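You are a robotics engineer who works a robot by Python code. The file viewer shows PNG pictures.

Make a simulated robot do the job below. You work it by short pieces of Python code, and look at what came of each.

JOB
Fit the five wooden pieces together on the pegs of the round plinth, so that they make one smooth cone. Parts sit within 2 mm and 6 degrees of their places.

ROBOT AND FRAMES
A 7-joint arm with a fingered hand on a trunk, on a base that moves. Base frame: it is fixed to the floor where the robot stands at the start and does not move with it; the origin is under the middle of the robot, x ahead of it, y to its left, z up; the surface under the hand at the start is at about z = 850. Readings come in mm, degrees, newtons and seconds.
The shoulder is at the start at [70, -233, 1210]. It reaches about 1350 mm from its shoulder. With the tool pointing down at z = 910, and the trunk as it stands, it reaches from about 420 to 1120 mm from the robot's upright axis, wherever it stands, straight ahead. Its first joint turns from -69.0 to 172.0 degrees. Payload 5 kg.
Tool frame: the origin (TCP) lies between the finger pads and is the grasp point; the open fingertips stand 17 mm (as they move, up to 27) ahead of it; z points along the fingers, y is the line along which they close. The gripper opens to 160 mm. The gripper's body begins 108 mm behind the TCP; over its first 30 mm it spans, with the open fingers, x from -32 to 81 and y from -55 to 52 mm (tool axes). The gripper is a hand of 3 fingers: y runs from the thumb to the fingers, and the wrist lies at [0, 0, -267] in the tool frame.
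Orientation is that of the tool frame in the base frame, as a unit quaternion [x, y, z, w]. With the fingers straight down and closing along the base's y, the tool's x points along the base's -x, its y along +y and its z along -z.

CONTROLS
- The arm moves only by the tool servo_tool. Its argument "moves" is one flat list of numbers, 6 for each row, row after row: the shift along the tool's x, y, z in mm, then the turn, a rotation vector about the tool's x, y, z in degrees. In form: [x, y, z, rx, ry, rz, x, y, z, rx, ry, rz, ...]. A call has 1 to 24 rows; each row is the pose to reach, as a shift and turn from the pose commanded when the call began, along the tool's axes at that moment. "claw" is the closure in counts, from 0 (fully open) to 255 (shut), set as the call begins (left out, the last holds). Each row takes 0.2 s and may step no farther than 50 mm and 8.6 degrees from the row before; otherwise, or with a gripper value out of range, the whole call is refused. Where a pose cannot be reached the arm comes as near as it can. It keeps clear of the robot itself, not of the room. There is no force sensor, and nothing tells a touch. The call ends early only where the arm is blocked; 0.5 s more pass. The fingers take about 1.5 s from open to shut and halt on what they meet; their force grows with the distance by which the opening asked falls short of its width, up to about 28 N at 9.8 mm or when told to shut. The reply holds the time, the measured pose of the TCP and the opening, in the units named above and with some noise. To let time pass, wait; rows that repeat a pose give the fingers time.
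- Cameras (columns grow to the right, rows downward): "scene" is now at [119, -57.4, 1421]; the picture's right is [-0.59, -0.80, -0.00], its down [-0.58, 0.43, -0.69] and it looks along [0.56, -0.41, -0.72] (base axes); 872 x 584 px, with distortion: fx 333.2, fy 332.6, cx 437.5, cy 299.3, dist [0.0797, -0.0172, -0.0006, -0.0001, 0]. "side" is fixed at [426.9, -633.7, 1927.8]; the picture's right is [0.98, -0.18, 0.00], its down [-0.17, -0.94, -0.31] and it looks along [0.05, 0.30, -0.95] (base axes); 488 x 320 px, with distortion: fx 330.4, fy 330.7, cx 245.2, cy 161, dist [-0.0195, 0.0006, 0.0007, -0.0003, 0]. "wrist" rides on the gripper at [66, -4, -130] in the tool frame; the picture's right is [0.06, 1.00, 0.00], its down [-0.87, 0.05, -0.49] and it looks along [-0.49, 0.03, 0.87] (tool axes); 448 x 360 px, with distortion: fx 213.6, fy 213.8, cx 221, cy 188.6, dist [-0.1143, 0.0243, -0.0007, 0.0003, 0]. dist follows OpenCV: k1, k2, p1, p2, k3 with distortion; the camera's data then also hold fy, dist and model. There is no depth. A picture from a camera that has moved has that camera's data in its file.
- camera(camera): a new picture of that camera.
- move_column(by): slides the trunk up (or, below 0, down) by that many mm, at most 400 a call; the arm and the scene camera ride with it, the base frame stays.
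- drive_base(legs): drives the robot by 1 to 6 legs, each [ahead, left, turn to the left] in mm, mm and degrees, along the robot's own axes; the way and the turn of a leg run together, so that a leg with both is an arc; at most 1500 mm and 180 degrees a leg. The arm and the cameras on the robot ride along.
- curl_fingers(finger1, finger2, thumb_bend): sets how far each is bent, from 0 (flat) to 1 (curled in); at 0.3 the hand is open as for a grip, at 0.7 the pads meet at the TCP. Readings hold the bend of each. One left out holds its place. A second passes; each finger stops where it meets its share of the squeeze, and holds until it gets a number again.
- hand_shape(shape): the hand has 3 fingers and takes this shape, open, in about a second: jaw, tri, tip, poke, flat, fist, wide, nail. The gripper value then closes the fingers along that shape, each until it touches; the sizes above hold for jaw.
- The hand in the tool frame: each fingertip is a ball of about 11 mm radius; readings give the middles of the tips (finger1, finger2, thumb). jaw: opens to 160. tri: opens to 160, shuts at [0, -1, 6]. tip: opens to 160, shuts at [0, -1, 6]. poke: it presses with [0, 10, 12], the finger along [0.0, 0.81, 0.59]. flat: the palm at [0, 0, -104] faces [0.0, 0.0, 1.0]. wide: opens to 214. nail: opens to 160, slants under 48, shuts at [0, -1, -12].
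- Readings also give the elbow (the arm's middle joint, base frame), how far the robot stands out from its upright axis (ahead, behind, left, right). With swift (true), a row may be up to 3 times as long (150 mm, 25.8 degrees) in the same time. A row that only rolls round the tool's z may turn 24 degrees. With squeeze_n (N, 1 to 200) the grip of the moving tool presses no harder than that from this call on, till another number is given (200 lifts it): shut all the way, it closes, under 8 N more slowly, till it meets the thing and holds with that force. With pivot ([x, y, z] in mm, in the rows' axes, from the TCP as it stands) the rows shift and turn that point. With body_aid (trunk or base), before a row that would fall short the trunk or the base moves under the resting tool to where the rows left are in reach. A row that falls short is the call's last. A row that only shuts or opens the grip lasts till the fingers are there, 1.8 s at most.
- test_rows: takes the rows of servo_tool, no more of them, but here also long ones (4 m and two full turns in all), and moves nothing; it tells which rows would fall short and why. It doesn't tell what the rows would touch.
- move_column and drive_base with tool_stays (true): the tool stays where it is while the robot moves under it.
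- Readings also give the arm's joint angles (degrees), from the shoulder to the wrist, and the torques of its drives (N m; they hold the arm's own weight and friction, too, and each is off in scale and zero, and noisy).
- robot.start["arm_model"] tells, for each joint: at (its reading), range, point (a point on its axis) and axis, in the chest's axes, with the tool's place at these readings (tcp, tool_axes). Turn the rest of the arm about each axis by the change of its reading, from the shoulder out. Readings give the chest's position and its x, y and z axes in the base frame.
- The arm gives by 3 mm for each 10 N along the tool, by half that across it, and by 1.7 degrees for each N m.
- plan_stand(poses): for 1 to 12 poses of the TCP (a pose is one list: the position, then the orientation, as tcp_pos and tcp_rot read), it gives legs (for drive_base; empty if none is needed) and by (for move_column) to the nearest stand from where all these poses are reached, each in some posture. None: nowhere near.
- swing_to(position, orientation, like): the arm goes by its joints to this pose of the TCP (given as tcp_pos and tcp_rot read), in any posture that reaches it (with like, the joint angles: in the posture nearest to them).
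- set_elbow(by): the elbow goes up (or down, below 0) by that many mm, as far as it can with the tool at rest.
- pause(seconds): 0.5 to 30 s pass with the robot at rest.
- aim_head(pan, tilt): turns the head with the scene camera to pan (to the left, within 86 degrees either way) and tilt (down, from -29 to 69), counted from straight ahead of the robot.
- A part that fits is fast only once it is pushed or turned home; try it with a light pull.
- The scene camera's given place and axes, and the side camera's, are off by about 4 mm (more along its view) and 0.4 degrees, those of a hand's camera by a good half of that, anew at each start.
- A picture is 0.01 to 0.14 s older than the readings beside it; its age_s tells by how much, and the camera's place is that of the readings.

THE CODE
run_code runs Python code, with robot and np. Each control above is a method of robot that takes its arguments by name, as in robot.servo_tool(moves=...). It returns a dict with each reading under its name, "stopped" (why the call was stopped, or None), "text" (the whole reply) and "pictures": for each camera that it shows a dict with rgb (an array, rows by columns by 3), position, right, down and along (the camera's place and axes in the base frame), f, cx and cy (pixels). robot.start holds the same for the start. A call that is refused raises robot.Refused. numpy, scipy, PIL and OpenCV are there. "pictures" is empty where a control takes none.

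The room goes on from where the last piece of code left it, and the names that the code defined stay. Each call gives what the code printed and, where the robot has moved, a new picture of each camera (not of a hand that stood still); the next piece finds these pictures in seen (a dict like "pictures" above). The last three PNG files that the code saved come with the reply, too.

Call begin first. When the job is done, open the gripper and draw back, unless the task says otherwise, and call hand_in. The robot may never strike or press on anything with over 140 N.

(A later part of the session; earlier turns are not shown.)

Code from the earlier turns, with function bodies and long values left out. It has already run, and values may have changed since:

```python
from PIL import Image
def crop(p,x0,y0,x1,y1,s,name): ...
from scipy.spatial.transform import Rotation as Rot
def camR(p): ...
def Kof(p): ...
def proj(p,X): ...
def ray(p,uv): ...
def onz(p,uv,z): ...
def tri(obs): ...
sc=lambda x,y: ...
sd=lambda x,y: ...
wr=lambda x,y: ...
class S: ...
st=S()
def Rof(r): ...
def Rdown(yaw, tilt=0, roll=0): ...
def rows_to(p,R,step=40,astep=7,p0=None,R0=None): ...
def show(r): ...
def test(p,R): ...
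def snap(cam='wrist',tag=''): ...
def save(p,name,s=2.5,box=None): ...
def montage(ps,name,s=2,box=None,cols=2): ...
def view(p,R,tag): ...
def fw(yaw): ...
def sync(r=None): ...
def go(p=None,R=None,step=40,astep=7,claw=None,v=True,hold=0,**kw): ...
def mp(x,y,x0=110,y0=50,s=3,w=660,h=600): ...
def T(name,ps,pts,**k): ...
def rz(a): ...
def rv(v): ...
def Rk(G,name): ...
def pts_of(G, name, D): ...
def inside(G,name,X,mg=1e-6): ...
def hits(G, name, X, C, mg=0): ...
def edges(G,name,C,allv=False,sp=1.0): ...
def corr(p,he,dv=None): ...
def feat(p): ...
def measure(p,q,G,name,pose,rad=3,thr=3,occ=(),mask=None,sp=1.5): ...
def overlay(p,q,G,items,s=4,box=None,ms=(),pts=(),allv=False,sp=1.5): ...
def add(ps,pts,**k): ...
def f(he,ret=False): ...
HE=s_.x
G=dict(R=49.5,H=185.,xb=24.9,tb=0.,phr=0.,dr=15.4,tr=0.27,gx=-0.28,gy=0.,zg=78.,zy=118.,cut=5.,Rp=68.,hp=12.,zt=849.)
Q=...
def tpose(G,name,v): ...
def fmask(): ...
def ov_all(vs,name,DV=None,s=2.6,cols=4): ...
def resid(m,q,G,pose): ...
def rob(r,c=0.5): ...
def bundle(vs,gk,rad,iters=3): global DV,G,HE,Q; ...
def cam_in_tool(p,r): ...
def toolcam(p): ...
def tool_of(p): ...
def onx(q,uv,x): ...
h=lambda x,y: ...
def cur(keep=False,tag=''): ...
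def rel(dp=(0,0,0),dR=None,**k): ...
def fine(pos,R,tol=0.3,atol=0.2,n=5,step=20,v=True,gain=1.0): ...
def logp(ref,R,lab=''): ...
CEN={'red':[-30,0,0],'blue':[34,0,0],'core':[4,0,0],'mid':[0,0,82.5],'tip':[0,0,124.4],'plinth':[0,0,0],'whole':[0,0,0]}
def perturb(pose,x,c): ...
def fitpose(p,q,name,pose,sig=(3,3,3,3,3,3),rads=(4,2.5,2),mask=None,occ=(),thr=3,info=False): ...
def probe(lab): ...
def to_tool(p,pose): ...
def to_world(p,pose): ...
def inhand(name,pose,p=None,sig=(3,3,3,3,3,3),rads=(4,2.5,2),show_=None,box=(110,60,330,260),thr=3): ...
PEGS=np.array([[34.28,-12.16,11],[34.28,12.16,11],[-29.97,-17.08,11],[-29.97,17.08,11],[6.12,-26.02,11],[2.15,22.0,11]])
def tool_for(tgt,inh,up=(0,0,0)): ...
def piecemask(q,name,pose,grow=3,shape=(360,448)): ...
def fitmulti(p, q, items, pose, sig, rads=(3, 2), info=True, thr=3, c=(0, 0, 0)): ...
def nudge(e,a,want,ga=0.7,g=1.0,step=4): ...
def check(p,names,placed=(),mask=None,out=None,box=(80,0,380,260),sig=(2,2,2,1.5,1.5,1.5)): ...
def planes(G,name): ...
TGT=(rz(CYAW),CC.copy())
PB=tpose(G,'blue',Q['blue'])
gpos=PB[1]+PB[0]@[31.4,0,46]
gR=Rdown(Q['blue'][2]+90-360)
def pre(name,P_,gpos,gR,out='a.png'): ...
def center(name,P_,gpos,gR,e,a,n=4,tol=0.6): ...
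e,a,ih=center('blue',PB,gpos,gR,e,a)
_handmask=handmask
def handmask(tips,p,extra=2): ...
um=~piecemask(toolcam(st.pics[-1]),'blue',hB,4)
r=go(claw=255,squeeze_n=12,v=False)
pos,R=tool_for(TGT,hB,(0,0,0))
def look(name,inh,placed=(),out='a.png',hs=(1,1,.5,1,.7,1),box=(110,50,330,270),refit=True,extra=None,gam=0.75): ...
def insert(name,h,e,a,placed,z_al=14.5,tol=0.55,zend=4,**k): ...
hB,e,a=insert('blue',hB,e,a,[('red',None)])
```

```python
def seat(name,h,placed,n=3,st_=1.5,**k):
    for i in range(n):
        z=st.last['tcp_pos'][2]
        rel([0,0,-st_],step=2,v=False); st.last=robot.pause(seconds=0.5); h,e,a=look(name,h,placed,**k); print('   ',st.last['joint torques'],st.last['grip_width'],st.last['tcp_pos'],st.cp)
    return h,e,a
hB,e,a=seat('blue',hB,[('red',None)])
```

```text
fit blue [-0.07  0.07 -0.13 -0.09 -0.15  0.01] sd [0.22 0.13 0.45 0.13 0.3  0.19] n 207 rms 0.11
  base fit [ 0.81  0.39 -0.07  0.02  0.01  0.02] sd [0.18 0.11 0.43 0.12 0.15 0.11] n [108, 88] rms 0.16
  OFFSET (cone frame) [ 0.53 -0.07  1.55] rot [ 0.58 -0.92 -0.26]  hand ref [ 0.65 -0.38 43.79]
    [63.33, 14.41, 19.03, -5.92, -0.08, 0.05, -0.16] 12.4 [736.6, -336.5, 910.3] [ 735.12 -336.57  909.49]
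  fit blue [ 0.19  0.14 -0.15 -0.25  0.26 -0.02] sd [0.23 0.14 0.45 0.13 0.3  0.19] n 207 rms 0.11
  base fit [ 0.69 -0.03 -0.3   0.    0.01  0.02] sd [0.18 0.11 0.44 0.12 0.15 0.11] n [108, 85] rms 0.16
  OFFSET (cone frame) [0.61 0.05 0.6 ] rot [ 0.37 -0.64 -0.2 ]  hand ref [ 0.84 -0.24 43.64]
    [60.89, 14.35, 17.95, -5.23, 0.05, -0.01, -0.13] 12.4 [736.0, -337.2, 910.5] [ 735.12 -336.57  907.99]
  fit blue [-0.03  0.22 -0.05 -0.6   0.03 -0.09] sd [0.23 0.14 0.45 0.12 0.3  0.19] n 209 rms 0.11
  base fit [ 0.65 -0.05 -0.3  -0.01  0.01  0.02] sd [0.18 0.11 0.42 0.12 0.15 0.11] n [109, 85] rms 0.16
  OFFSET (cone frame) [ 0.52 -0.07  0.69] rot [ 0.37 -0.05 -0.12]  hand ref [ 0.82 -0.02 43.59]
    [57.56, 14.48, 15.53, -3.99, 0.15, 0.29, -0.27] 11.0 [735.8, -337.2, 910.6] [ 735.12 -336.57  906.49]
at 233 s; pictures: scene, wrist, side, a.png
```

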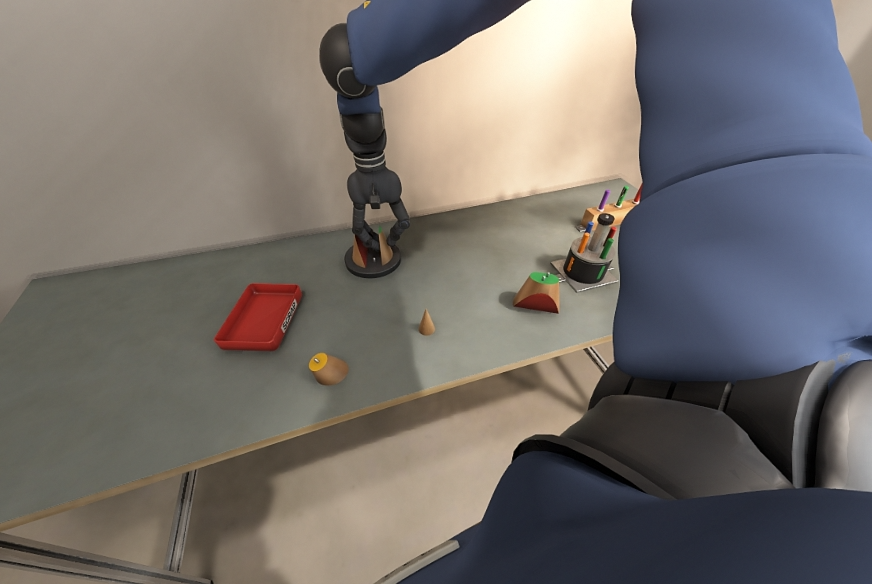

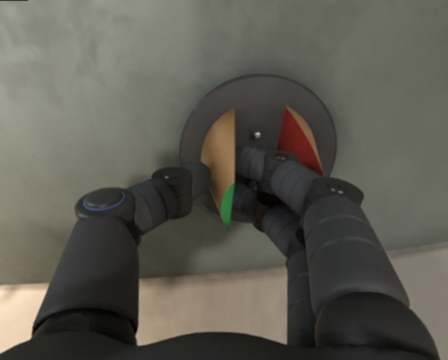

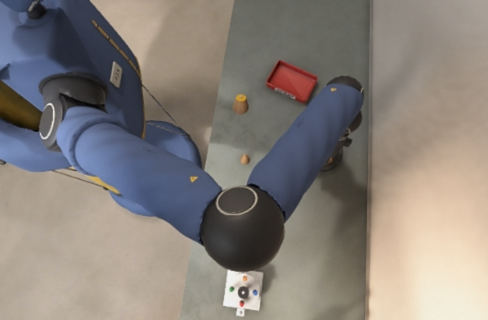

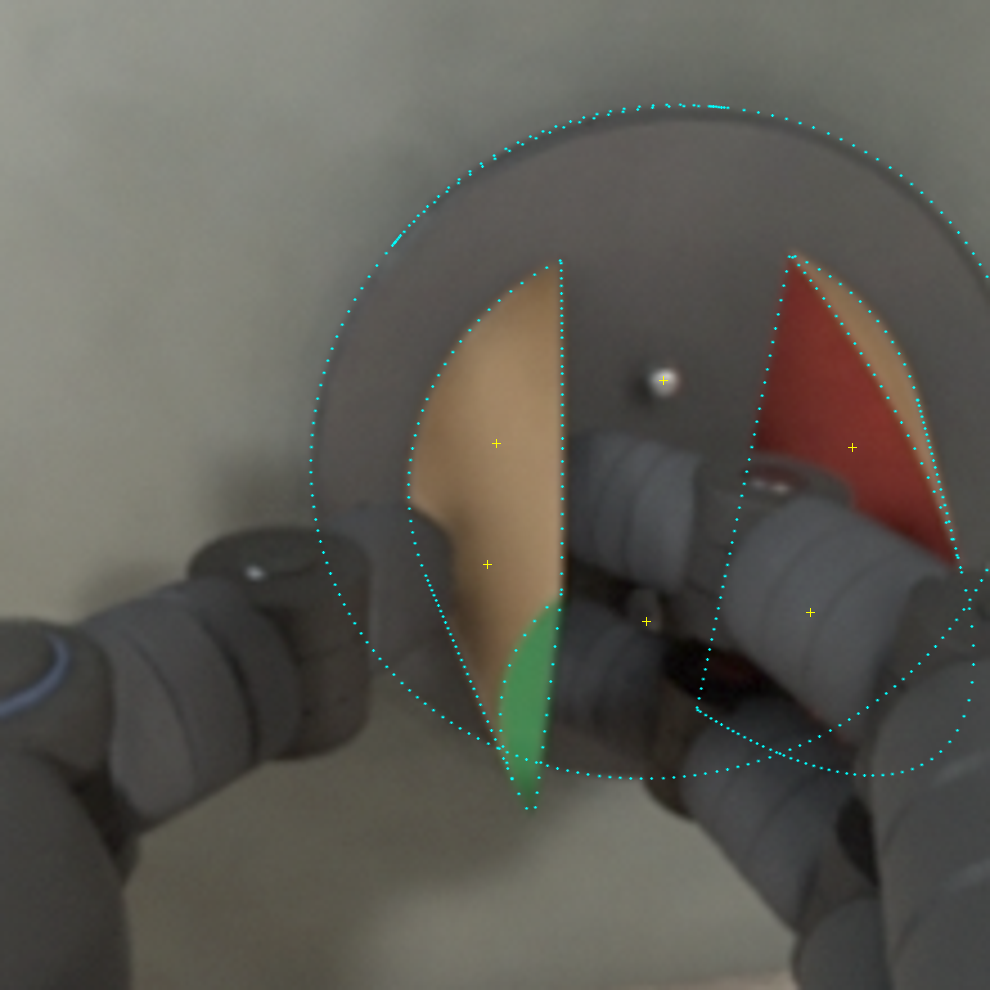

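```python
rel([0,0,2.5],step=2.5,v=False)
r=go(claw=215,v=False); print(r['grip_width'],r['fingertips'])
st.unmask=None
rel([0,0,20],step=7,v=False); rel([0,0,70],step=20)
go(claw=0,v=False)
v3=view([750,-308,985],Rdown(-32),'asm')
montage([check(v3,['red','blue'],box=(110,50,330,250))],'a.png',1.5,cols=1)
```

```text
23.7 [[15.3, 23.3, 6.2], [-14.7, 22.8, 6.0], [-0.3, -24.4, 4.9]]
t 236.4 pos [737.9, -337.1, 998.1] err [ 2.8 -0.5 -0.9] rerr [-0.03 -0.09 -0.18] w 23.9 J [-42.1, 141.1, 39.7, 107.9, -65.3, 28.0, 90.0] stopped None
t 238.4 pos [753.4, -308.2, 984.0] err [ 3.4 -0.2 -1. ] rerr [-0.17 -0.19 -0.52] w 158.4 J [-45.1, 142.5, 42.1, 106.8, -64.0, 27.1, 93.4] stopped None
  base fit [-0.14 -0.35 -0.19 -0.01  0.01 -0.  ] sd [0.2  0.17 0.42 0.15 0.15 0.12] n [212] rms 0.10
   red shift [-0.06 -0.51  0.13] rot [-0.56  0.04  0.14] n 319
   blue shift [ 0.4  -0.35  0.13] rot [-0.14 -0.19 -0.2 ] n 272
at 239 s; pictures: scene, wrist, side, a.png
```

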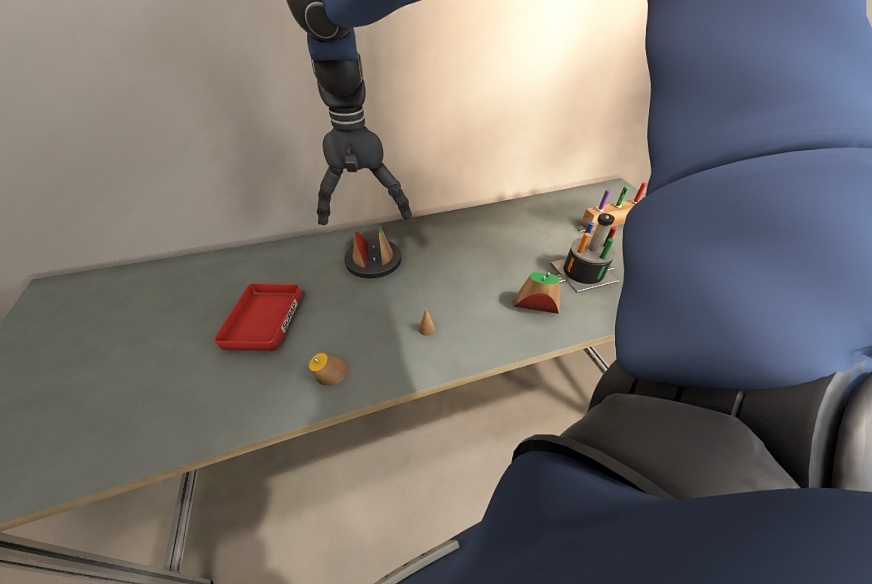

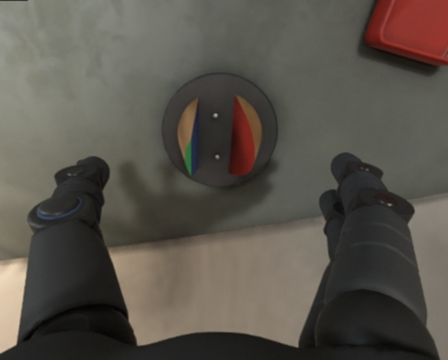

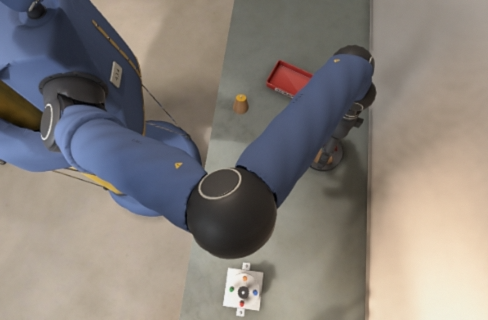

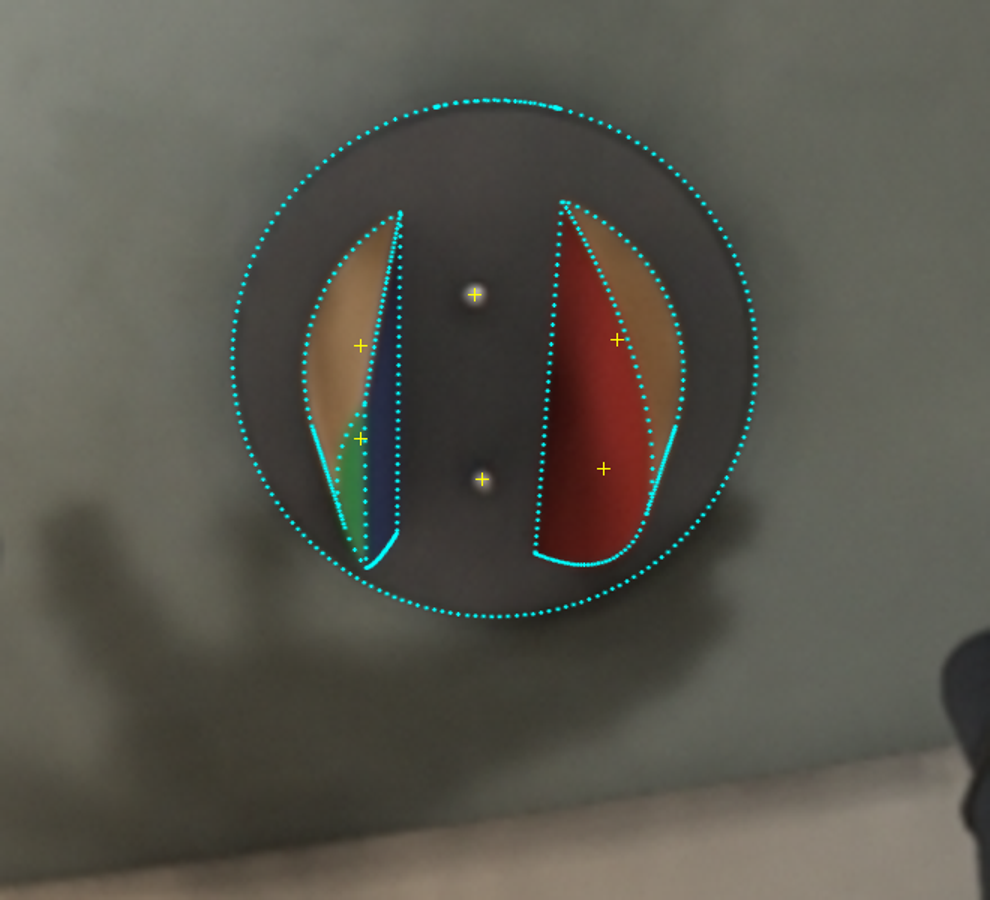

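```python
PC=tpose(G,'core',Q['core']); gR=Rdown(Q['core'][2]+180); gpos=PC[1]+PC[0]@[0,0,63.5]+gR@[0,-0.4,0]; print(gpos)
go([680,-340,1040],Rdown(20))
print(test(gpos+[0,0,120],gR))
go(gpos+[0,0,120],gR,claw=95); print(test(gpos,gR))
go(gpos+[0,0,60],gR,step=20)
e,a,ih=pre('core',PC,gpos,gR)
```

```text
[ 402.06 -523.43  911.85]
t 240.8 pos [681.7, -338.7, 1041.2] err [1.7 1.3 1.2] rerr [ 0.06 -0.34  0.04] w 158.4 J [-35.3, 137.2, 39.7, 114.7, -67.2, 29.9, 40.9] stopped None
every row is in reach
fingertips at the last pose, as now bent (base frame): [[343.0, -593.0, 1024.0], [324.0, -570.0, 1024.0], [471.0, -462.0, 1027.0]]
t 244.5 pos [402.4, -521.5, 1030.8] err [ 0.3  1.9 -1.1] rerr [ 0.07 -0.41 -0.37] w 99.6 J [16.6, 125.2, -9.3, 138.7, -68.9, 28.3, -84.8] stopped None
every row is in reach
fingertips at the last pose, as now bent (base frame): [[366.0, -573.0, 905.0], [347.0, -551.0, 905.0], [449.0, -481.0, 907.0]]
t 245.6 pos [403.1, -521.4, 972.3] err [1.  2.  0.4] rerr [ 0.11 -0.3  -0.37] w 99.6 J [13.5, 121.3, -12.6, 140.4, -67.2, 20.6, -83.3] stopped None
  fit core [-0.14  2.38  0.13 -0.01 -0.03  0.22] sd [0.12 0.12 0.26 0.09 0.09 0.13] n 466 rms 0.15
  to go [  0.6   -2.45 -57.96] [-0.23  0.26  0.61]
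at 246 s; pictures: scene, wrist, side, a.png
```

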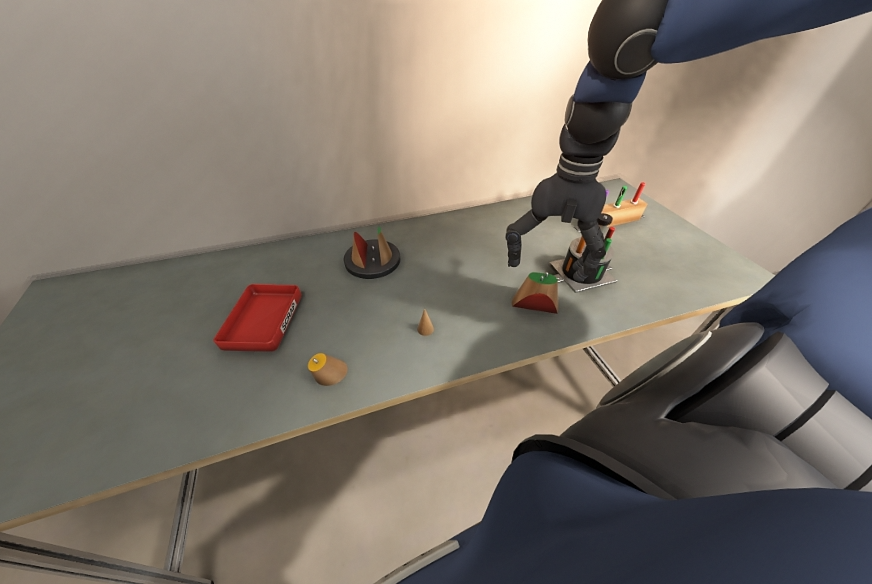

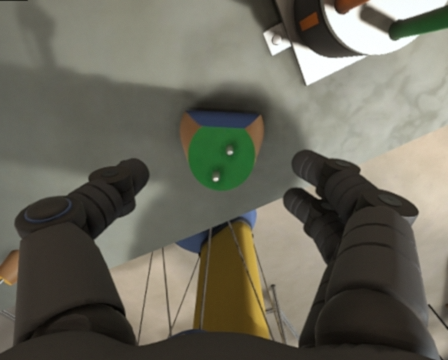

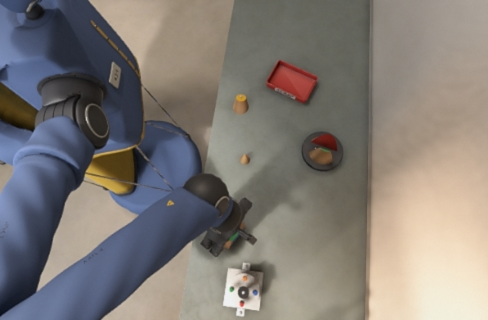

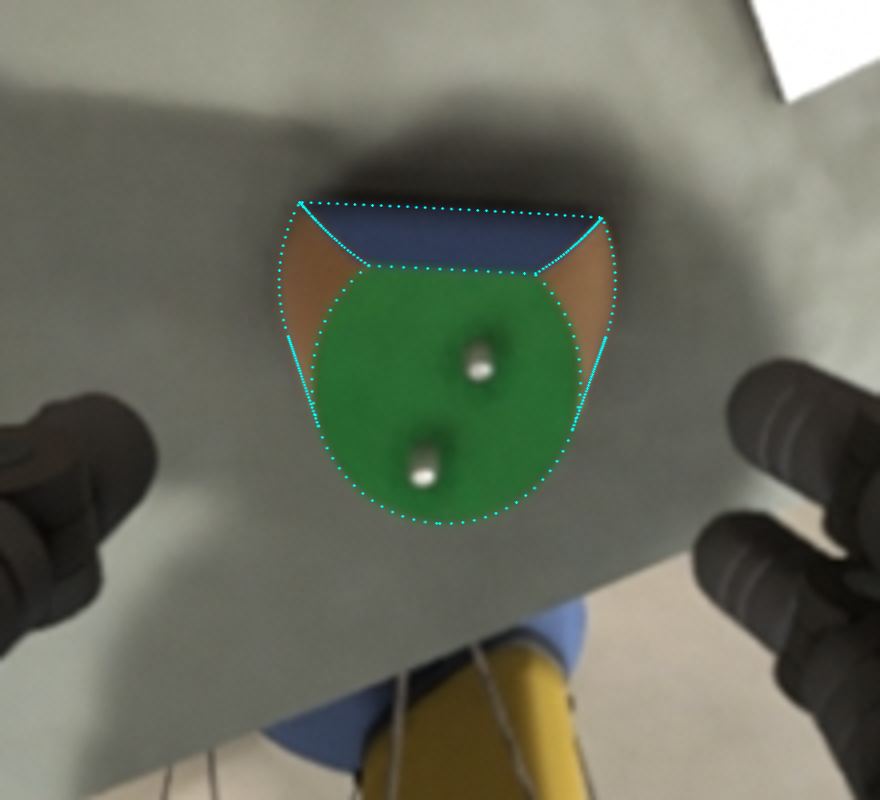

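```python
e,a,ih=center('core',PC,gpos,gR,e,a)
r=go(claw=130,v=False); print(r['grip_width'],r['fingertips'])
r=go(claw=255,squeeze_n=7,v=False); print(r['grip_width'],r['fingertips'])
r=robot.pause(seconds=1); st.last=r; print(r['grip_width'],r['fingertips'])
print(ih[0]@CEN['core']+ih[1],ih[0].T)
hC=inhand('core',ih)
r=go(claw=255,squeeze_n=18,v=False); print(r['grip_width'],r['fingertips'])
hC=inhand('core',hC,show_='a.png')
```

```text
fit core [-0.58  0.2  -0.34 -0.01 -0.04  0.05] sd [0.12 0.12 0.15 0.09 0.09 0.12] n 502 rms 0.17
  to go [-1.59  0.89  0.65] [ 0.19  0.05 -0.06]
  fit core [ 0.42 -0.17  0.65 -0.02  0.    0.05] sd [0.12 0.12 0.15 0.09 0.09 0.12] n 500 rms 0.19
  to go [-0.51 -0.   -0.53] [ 0.28  0.04 -0.12]
77.8 [[15.3, 49.1, 6.2], [-14.9, 49.2, 6.3], [-0.4, -51.3, 4.5]]
64.9 [[14.9, 41.0, 6.3], [-14.9, 42.1, 6.3], [-0.2, -44.7, 4.8]]
64.3 [[14.9, 41.0, 6.3], [-14.9, 42.1, 6.3], [-0.2, -44.7, 4.8]]
[ 3.39  0.61 64.05] [[ 1.  0.  0.]
 [ 0. -1. -0.]
 [ 0.  0. -1.]]
  fit core [ 0.16  0.07  0.07 -0.11  0.14 -0.12] sd [0.18 0.12 0.16 0.1  0.14 0.15] n 417 rms 0.19
  in hand: ref [ 3.55  0.68 64.11] axes [[1.0, -0.0, 0.002], [-0.0, -1.0, -0.001], [0.002, 0.001, -1.0]]
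62.4 [[14.0, 40.7, 6.1], [-14.9, 42.1, 6.3], [-0.2, -42.9, 4.2]]
  fit core [-0.14  0.43  0.24 -0.03  0.   -0.11] sd [0.19 0.12 0.17 0.1  0.14 0.15] n 407 rms 0.19
  in hand: ref [ 3.41  1.11 64.35] axes [[1.0, -0.002, 0.002], [-0.002, -1.0, -0.0], [0.002, 0.0, -1.0]]
at 253 s; pictures: scene, wrist, side, a.png
```

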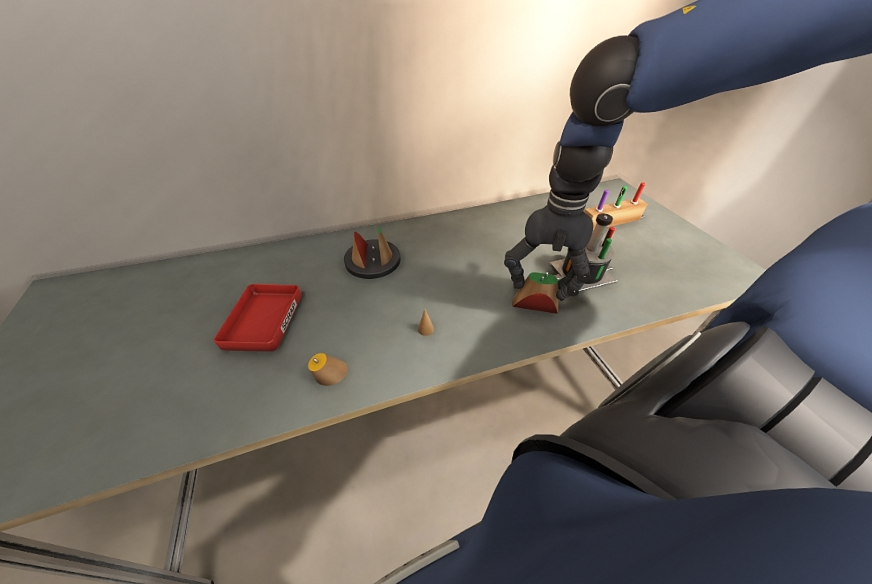

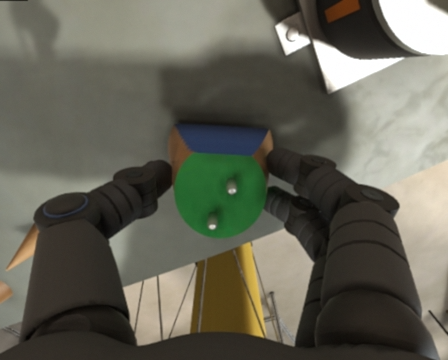

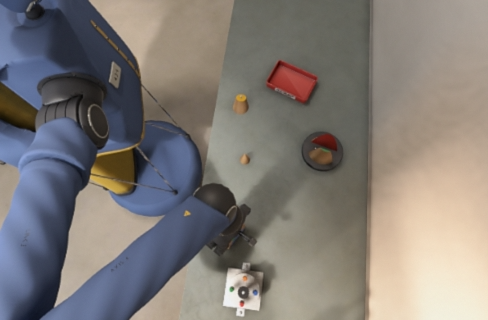

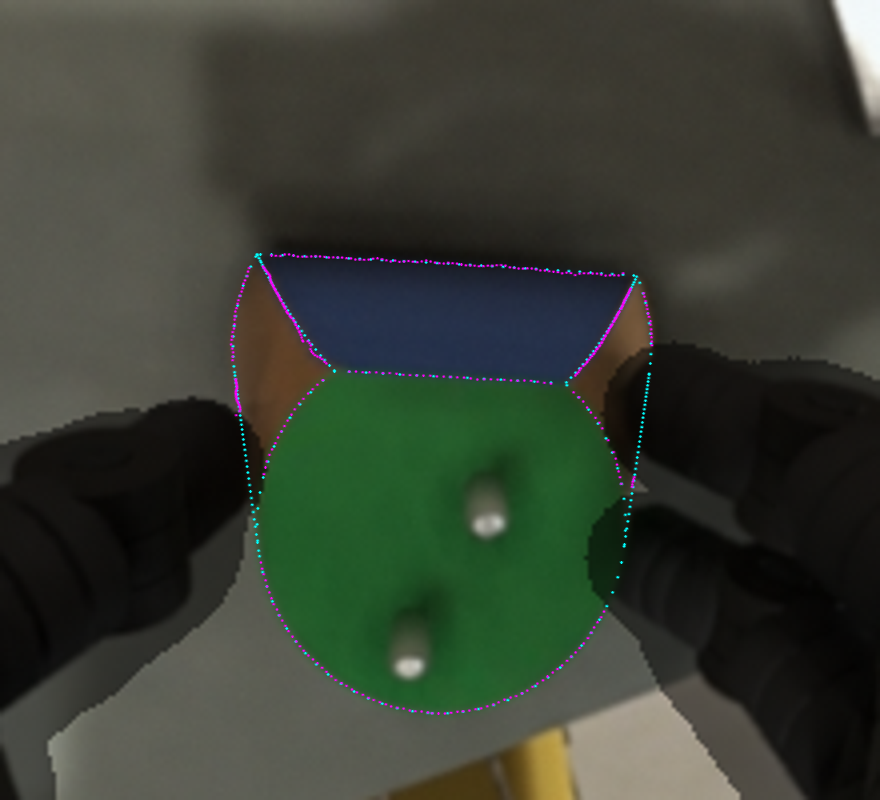

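```python
rel([0,0,12],step=6); st.last=robot.pause(seconds=1.0); hC=inhand('core',hC); print(st.last['grip_width'],st.last['fingertips'])
if (hC[0]@CEN['core']+hC[1])[2]<66.5:
    rel([0,0,110],step=20); st.last=robot.pause(seconds=1.0); hC=inhand('core',hC,show_='a.png'); print(st.last['grip_width'],st.last['fingertips'])
pos,R=tool_for(TGT,hC,(0,0,100)); print(pos,test(pos,R))
```

```text
t 253.8 pos [402.1, -525.1, 926.0] err [ 0.6  0.1 -0.4] rerr [-0.33 -0.41 -0.29] w 56.7 J [10.1, 117.9, -14.3, 140.7, -66.9, 14.4, -83.6] stopped None
  fit core [-1.87  0.14 11.44  0.13  0.15 -3.29] sd [0.18 0.11 0.21 0.11 0.14 0.15] n 390 rms 0.25
  in hand: ref [ 1.54  1.26 75.79] axes [[0.998, -0.059, -0.001], [-0.059, -0.998, -0.002], [-0.001, 0.002, -1.0]]
56.5 [[14.8, 37.5, 6.1], [-15.6, 40.1, 6.2], [0.2, -39.0, 3.9]]
[ 753.22 -311.34 1040.43] every row is in reach
fingertips at the last pose, as now bent (base frame): [[715.0, -302.0, 1035.0], [730.0, -276.0, 1035.0], [785.0, -334.0, 1038.0]]
at 255 s; pictures: scene, wrist, side
```

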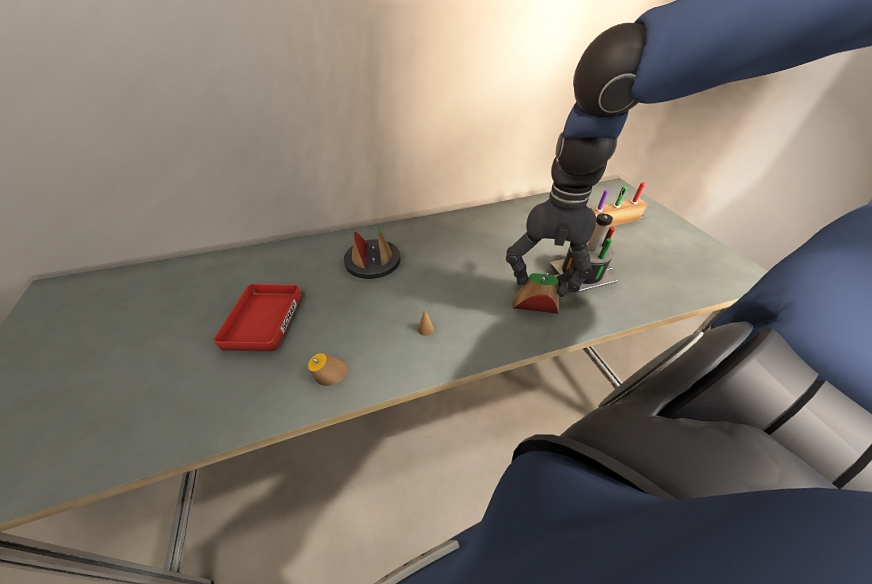

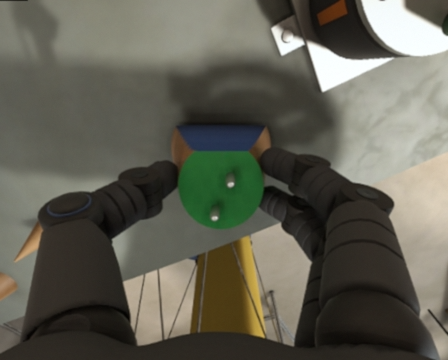

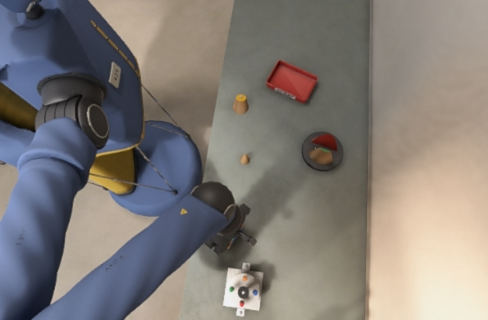

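```python
def torq(n=6):
    T_=[]
    for i in range(n): st.last=robot.pause(seconds=0.5); T_.append(st.last['joint torques'])
    T_=np.array(T_); print('torq',T_.mean(0),'sd',T_.std(0),st.last['tcp_pos'],st.last['grip_width']); return T_.mean(0)
t1=torq(); hC=inhand('core',hC)
r=go(claw=110,v=False); t2=torq(); hC=inhand('core',hC,show_='a.png')
# jacobian from the arm model
AM=robot.start['arm_model']
def jac(J):
    pts=np.array(AM['point'],float); ax=np.array(AM['axis'],float); tcp=np.array(AM['tcp'],float)
    for i in range(7):
        Rj=rv(ax[i]/np.linalg.norm(ax[i])*(J[i]-AM['at'][i])); o=pts[i].copy()
        pts[i+1:]=(pts[i+1:]-o)@Rj.T+o; ax[i+1:]=ax[i+1:]@Rj.T; tcp=Rj@(tcp-o)+o
    return np.array([np.cross(ax[i],tcp-pts[i]) for i in range(7)])/1000
Jv=jac(st.last['joint angles']); print(Jv); print('force by arm',np.linalg.lstsq(Jv,t1-t2,rcond=None)[0])
```

```text
torq [17.56 35.79 15.35 -3.45  0.2   0.1  -0.18] sd [0.46 0.45 0.28 0.38 0.1  0.06 0.07] [402.2, -525.2, 926.0] 56.5
  fit core [-0.16 -0.03  0.07  0.   -0.09 -0.03] sd [0.19 0.12 0.21 0.11 0.14 0.16] n 389 rms 0.19
  in hand: ref [ 1.38  1.23 75.86] axes [[0.998, -0.06, 0.001], [-0.06, -0.998, -0.003], [0.001, 0.002, -1.0]]
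torq [17.82 36.55 15.4  -4.01  0.03 -0.05 -0.21] sd [0.42 0.25 0.51 0.31 0.03 0.03 0.06] [402.1, -525.1, 925.8] 90.4
  fit core [ 0.15 -0.09  0.05  0.04 -0.07  0.05] sd [0.19 0.09 0.18 0.09 0.14 0.13] n 494 rms 0.17
  in hand: ref [ 1.53  1.14 75.91] axes [[0.998, -0.059, 0.002], [-0.059, -0.998, -0.003], [0.002, 0.003, -1.0]]
[[ 0.25  0.    0.33]
 [-0.05 -0.31  0.28]
 [ 0.36  0.13  0.31]
 [-0.42  0.35 -0.14]
 [ 0.24  0.26 -0.  ]
 [-0.2   0.18 -0.  ]
 [ 0.    0.   -0.  ]]
force by arm [ 0.06  1.23 -0.94]
at 262 s; pictures: scene, wrist, side, a.png
```

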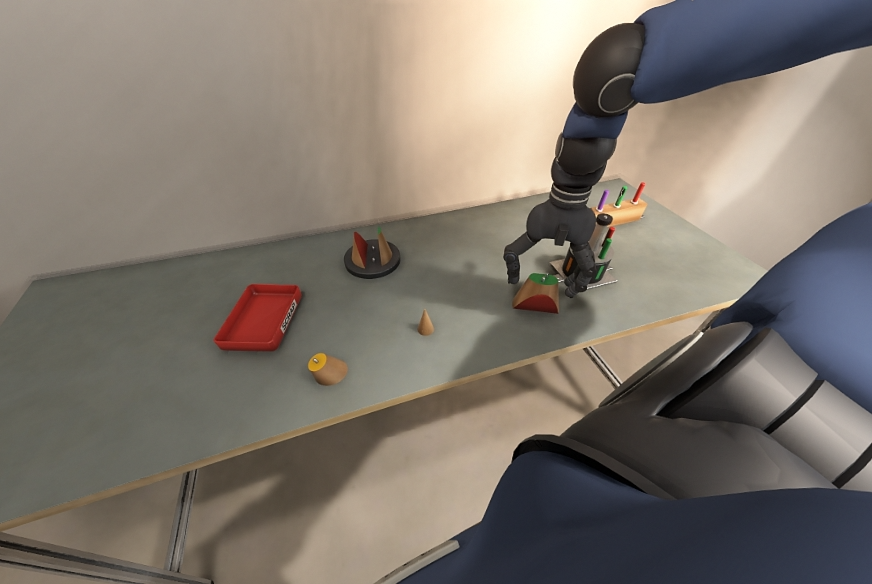

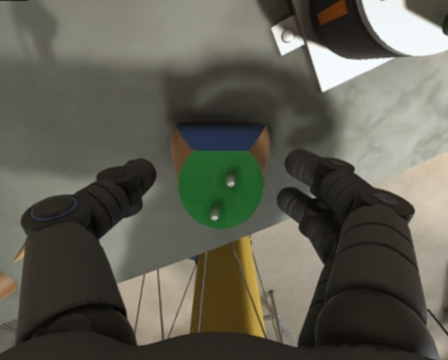

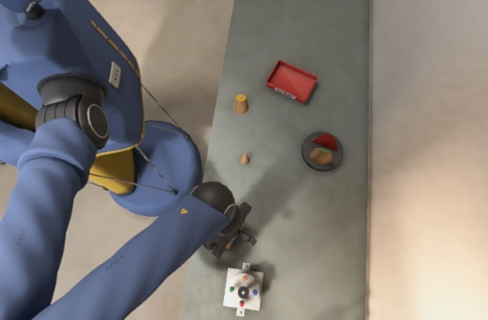

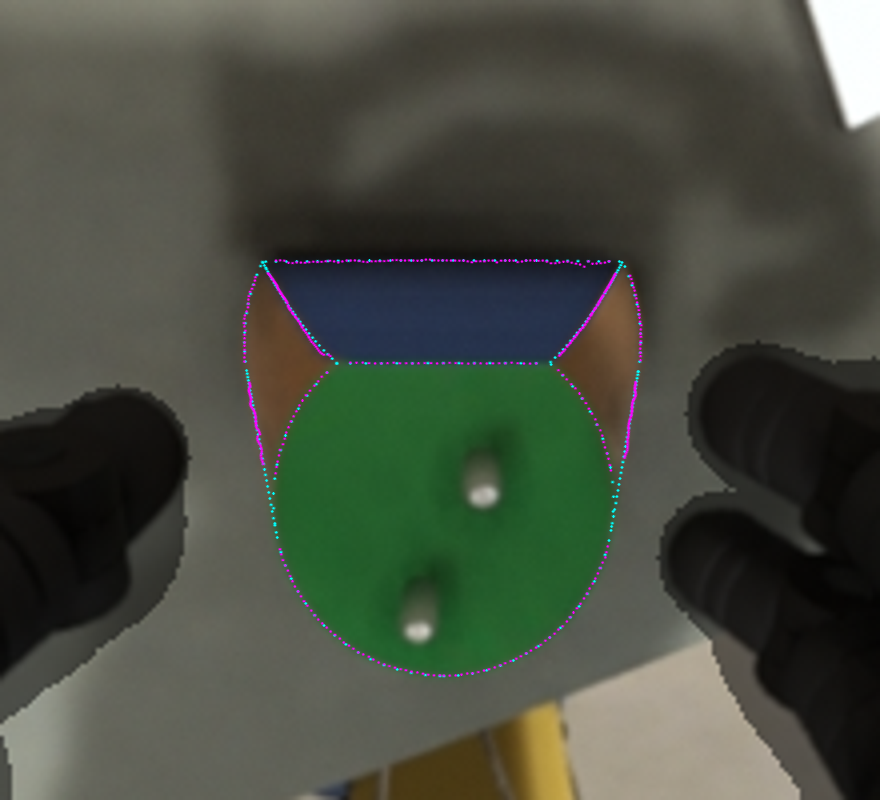

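```python
def relocate(name,h):
    Rc,t,p=cur(); W=to_world(p,h); yaw=np.degrees(np.arctan2(W[0][1,0],W[0][0,0])); c=W[0]@CEN[name]+W[1]; o=c-rz(yaw)@CEN[name]
    Q[name]=np.array([o[0],o[1],yaw]); print(Q[name],W[1]); return tpose(G,name,Q[name])
PC=relocate('core',hC); gR=Rdown(Q['core'][2]+180); gpos=PC[1]+PC[0]@[0,0,52]+gR@[0,-0.8,0]
go(claw=95,v=False)
e,a,ih=pre('core',PC,gpos,gR,out=None); e,a,ih=center('core',PC,gpos,gR,e,a)
r=go(claw=120,v=False); print(r['grip_width'],r['fingertips'])
r=go(claw=255,squeeze_n=7,v=False); st.last=robot.pause(seconds=1); print(st.last['grip_width'],st.last['fingertips'])
hC=inhand('core',ih)
for i in range(3):
    rel([0,0,2],step=0.5,v=False); hC=inhand('core',hC); print(st.last['grip_width'],st.last['fingertips'],st.last['tcp_pos'])
```

```text
[ 400.01 -522.6   -45.37] [ 400.01 -522.6   848.8 ]
  fit core [-0.13  0.1   0.43 -0.04 -0.05  0.06] sd [0.12 0.12 0.17 0.09 0.09 0.12] n 494 rms 0.16
  to go [ -2.14   1.22 -23.93] [0.26 0.01 3.43]
  fit core [-1.62  0.01 -0.06 -0.03 -0.05 -0.01] sd [0.11 0.12 0.12 0.09 0.09 0.12] n 511 rms 0.20
  to go [-0.7   0.54  0.39] [-0.43 -0.03  1.17]
  fit core [-0.94 -0.46  1.37 -0.05 -0.05  0.02] sd [0.12 0.12 0.13 0.09 0.09 0.12] n 511 rms 0.20
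  to go [-0.28 -0.17 -0.48] [0.2  0.07 0.73]
83.8 [[15.5, 52.1, 5.7], [-15.6, 52.2, 6.0], [-0.1, -54.0, 5.1]]
70.2 [[15.4, 45.4, 6.4], [-15.3, 45.2, 6.3], [-0.3, -46.9, 4.8]]
  fit core [-0.04 -0.26  0.24  0.05  0.09 -0.26] sd [0.18 0.12 0.14 0.1  0.13 0.15] n 422 rms 0.19
  in hand: ref [ 3.66  0.74 52.74] axes [[1.0, -0.017, 0.002], [-0.017, -1.0, -0.002], [0.002, 0.002, -1.0]]
  fit core [-0.02 -0.03  1.55 -0.05  0.15 -0.73] sd [0.16 0.11 0.14 0.1  0.12 0.14] n 416 rms 0.20
  in hand: ref [ 3.63  0.7  54.28] axes [[1.0, -0.03, -0.001], [-0.03, -1.0, -0.002], [-0.001, 0.002, -1.0]]
69.5 [[15.4, 45.4, 6.4], [-14.8, 45.1, 6.8], [-0.3, -46.9, 4.8]] [399.7, -523.8, 903.9]
  fit core [-0.19  0.07  1.81 -0.04 -0.18 -0.85] sd [0.16 0.11 0.14 0.1  0.12 0.15] n 421 rms 0.20
  in hand: ref [ 3.45  0.77 56.09] axes [[0.999, -0.045, 0.003], [-0.045, -0.999, -0.001], [0.003, 0.001, -1.0]]
68.3 [[15.4, 45.4, 6.4], [-14.8, 45.1, 6.8], [-0.2, -46.4, 4.2]] [399.5, -522.4, 905.7]
  fit core [-0.07 -0.02  1.39  0.06  0.06 -0.49] sd [0.17 0.12 0.15 0.11 0.13 0.15] n 414 rms 0.20
  in hand: ref [ 3.38  0.75 57.48] axes [[0.999, -0.053, 0.001], [-0.053, -0.999, -0.002], [0.001, 0.002, -1.0]]
67.7 [[14.9, 43.6, 6.3], [-14.1, 44.1, 5.9], [-0.2, -46.4, 4.2]] [399.3, -523.5, 906.7]
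at 272 s; pictures: scene, wrist, side
```

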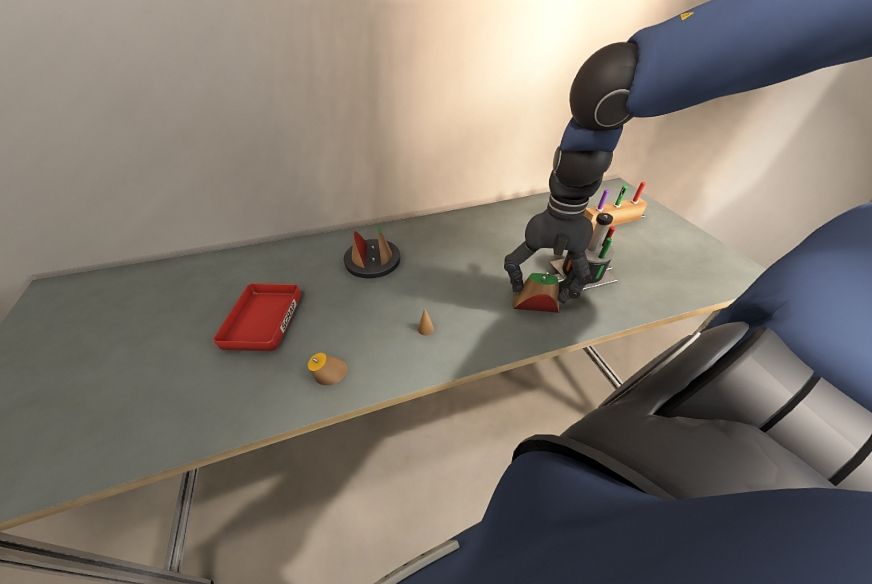

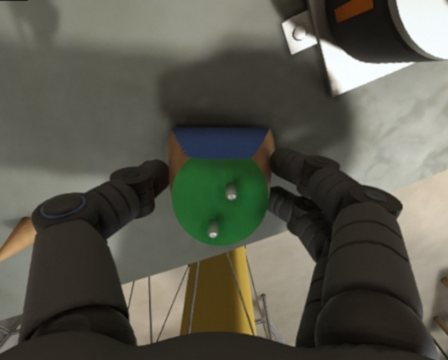

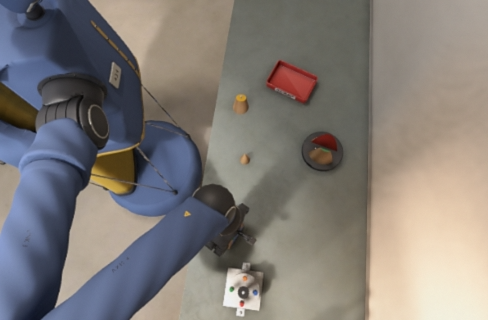

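```python
r=go(claw=255,squeeze_n=200,v=False); st.last=robot.pause(seconds=1); print(st.last['grip_width'],st.last['fingertips'],st.last['bend']); print(r['text'][-600:])
hC=inhand('core',hC)
for i in range(3):
    rel([0,0,2],step=0.5,v=False); hC=inhand('core',hC); print(st.last['grip_width'],st.last['fingertips'],st.last['tcp_pos'])
p=st.pics[-1]; pp_=dict(p); pp_['rgb']=(255*(p['rgb']/255.)**0.55).astype(np.uint8); save(pp_,'a.png',5,(100,100,340,270))
```

```text
65.0 [[15.4, 43.3, 5.9], [-15.3, 43.1, 6.4], [-0.5, -44.4, 4.9]] [0.54, 0.54, 0.54]
idth: 65.0
shape: jaw
bend: [0.54, 0.54, 0.54]
fingertips: [[15.4, 43.3, 5.9], [-15.3, 43.1, 6.4], [-0.5, -44.4, 4.9]]
joint angles: [9.1, 117.0, -15.3, 141.1, -66.0, 12.0, -85.9]
joint torques: [17.98, 36.59, 14.4, -3.36, 0.02, 0.09, -0.26]
elbow: [66.8, -736.6, 1432.9]
joints allow a turn about the tool's z of: [260.0, -80.0]
trunk travel left (down, up): [-572.0, 368.0]
robot x, y, heading: [-4.8, -0.6, -0.1]
stands out: [474.0, 280.0, 280.0, 847.0]
chest position: [3.0, -6.6, 1181.6]
chest axes: [[1.0, 0.0, -0.0017], [0.0, 1.0, 0.0056], [0.0017, -0.0056, 1.0]]
head pan, tilt: [-36.4, 45.7]
  fit core [ 0.02  0.3   0.22 -0.08 -0.1  -0.16] sd [0.18 0.12 0.15 0.11 0.13 0.15] n 412 rms 0.18
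  in hand: ref [ 3.4   1.05 57.7 ] axes [[0.998, -0.056, 0.003], [-0.056, -0.998, -0.0], [0.003, 0.0, -1.0]]
  fit core [ 0.2   0.37  0.52 -0.42  0.46 -0.33] sd [0.17 0.11 0.15 0.1  0.13 0.14] n 413 rms 0.20
  in hand: ref [ 3.6   1.42 58.22] axes [[0.998, -0.062, -0.004], [-0.062, -0.998, 0.007], [-0.005, -0.007, -1.0]]
64.7 [[15.4, 43.3, 5.9], [-15.3, 43.1, 6.4], [-0.5, -44.4, 4.9]] [400.0, -522.7, 908.9]
  fit core [-0.27  0.13  2.52 -0.19 -0.22 -1.25] sd [0.18 0.12 0.16 0.11 0.13 0.15] n 401 rms 0.17
  in hand: ref [ 3.33  1.55 60.74] axes [[0.996, -0.084, -0.0], [-0.084, -0.996, 0.01], [-0.001, -0.01, -1.0]]
63.6 [[15.0, 41.4, 6.8], [-15.3, 43.1, 6.4], [-0.4, -42.6, 5.5]] [400.9, -522.8, 910.3]
  fit core [ 0.06  0.57  0.77 -0.69  0.26 -0.22] sd [0.17 0.12 0.16 0.11 0.13 0.14] n 406 rms 0.17
  in hand: ref [ 3.38  2.12 61.51] axes [[0.996, -0.087, -0.004], [-0.087, -0.996, 0.023], [-0.006, -0.022, -1.0]]
63.4 [[15.0, 41.4, 6.8], [-14.7, 42.0, 6.3], [-0.4, -42.6, 5.5]] [400.4, -522.7, 912.6]
at 277 s; pictures: scene, wrist, side, a.png
```

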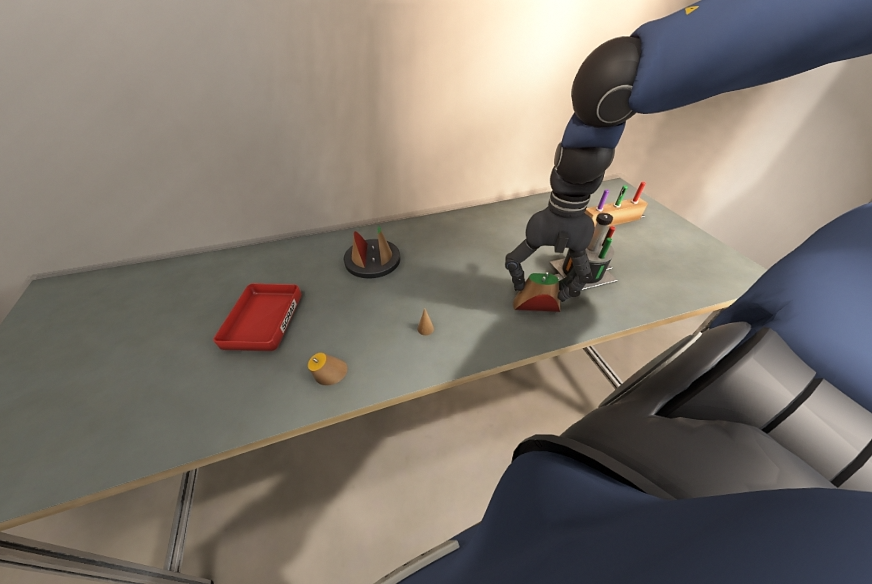

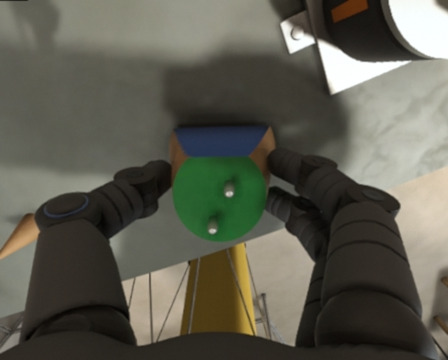

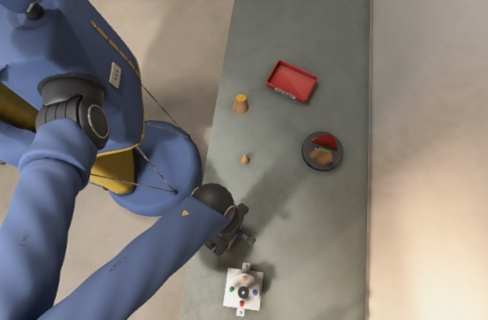

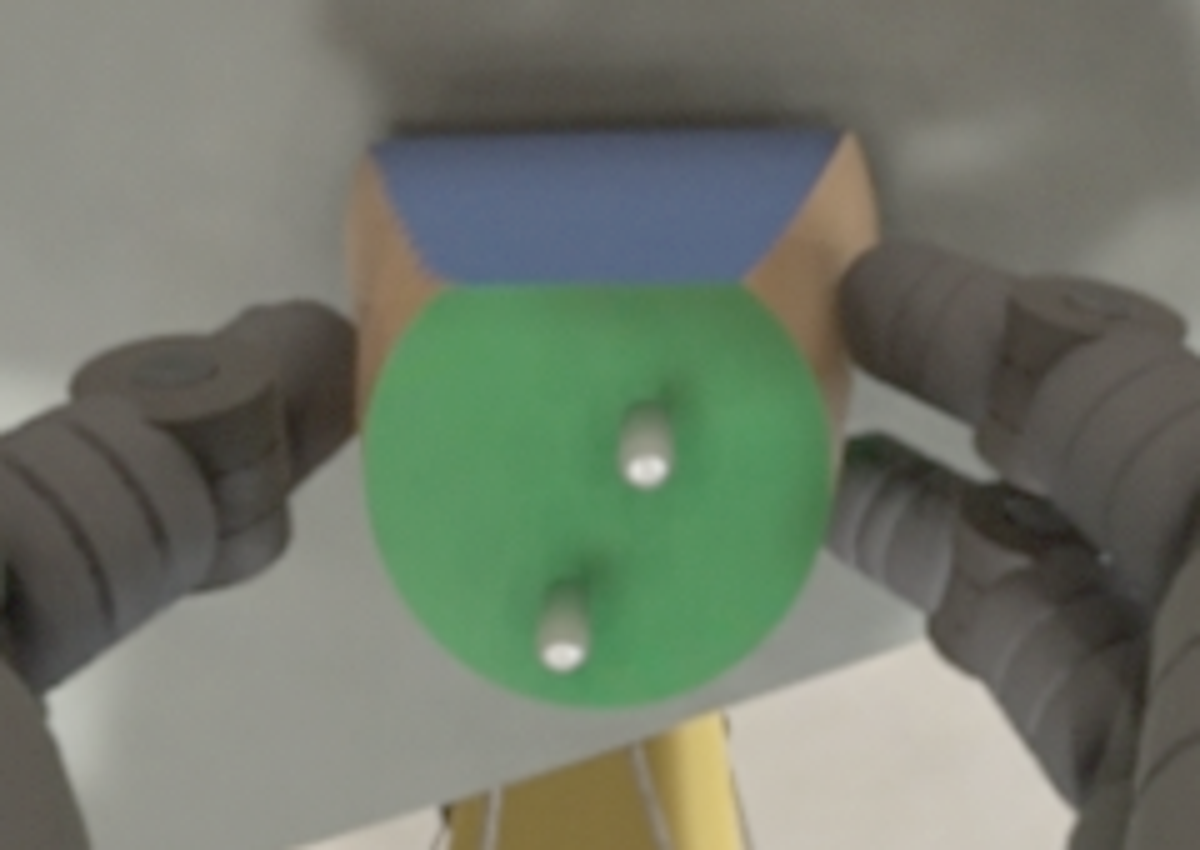

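```python
rel([0,0,-2.5],step=1,v=False)
r=go(claw=100,v=False); st.last=robot.pause(seconds=0.5)
hC=inhand('core',hC); PC=relocate('core',hC)
rel([0,0,80],step=20)
def core_grasp(PC,zt=71.0,dz=9.0):
    zf=zt+dz; rad=50-50/190*zf+11.37-1.4; xf=-np.sqrt(rad**2-15**2); xt=33.7
    ang=np.arctan2(dz,xt-xf)+np.radians(1.2)
    y=np.array([-np.cos(ang),0,np.sin(ang)]); z=np.array([-np.sin(ang),0,-np.cos(ang)]); Rt=np.c_[np.cross(y,z),y,z]
    t=np.array([(xt+xf)/2,0,(zt+zf)/2])+0.8*y-5.45*z
    return PC[0]@t+PC[1],PC[0]@Rt
gpos,gR=core_grasp(PC); print(gpos,gR)
print(test(gpos+[0,0,50],gR))
go(gpos+[0,0,50],gR,claw=110); st.last=robot.pause(seconds=0.5); print(test(gpos,gR))
e,a,ih=pre('core',PC,gpos,gR)
```

```text
fit core [-0.39 -0.76  0.2   1.36 -0.5  -0.44] sd [0.17 0.09 0.15 0.09 0.13 0.13] n 502 rms 0.17
  in hand: ref [ 3.    1.36 61.71] axes [[0.995, -0.095, 0.003], [-0.095, -0.995, -0.002], [0.003, 0.002, -1.0]]
[ 397.35 -523.91  -40.61] [ 397.35 -523.91  848.39]
t 280.8 pos [398.9, -520.5, 989.7] err [ 0.1  3.1 -2.5] rerr [-0.36 -0.47 -0.44] w 96.5 J [14.6, 122.9, -11.5, 140.4, -67.9, 22.9, -86.5] stopped None
[ 396.53 -523.21  929.36] [[-0.65 -0.75 -0.11]
 [-0.76  0.64  0.1 ]
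 [ 0.    0.15 -0.99]]
every row is in reach
fingertips at the last pose, as now bent (base frame): [[342.0, -494.0, 981.0], [361.0, -472.0, 981.0], [441.0, -560.0, 965.0]]
t 283.8 pos [396.6, -522.2, 977.8] err [ 0.1  1.  -1.6] rerr [ 0.32 -0.38 -0.1 ] w 90.2 J [11.7, 120.3, -11.3, 135.6, -70.0, 29.8, -6.3] stopped None
every row is in reach
fingertips at the last pose, as now bent (base frame): [[344.0, -496.0, 930.0], [364.0, -473.0, 931.0], [440.0, -559.0, 915.0]]
  fit core [ 0.9   0.03  1.45 -0.1   0.12  0.21] sd [0.13 0.16 0.28 0.11 0.1  0.21] n 336 rms 0.15
  to go [ -0.16  -0.95 -48.45] [-0.23  0.58  0.09]
at 284 s; pictures: scene, wrist, side, a.png
```

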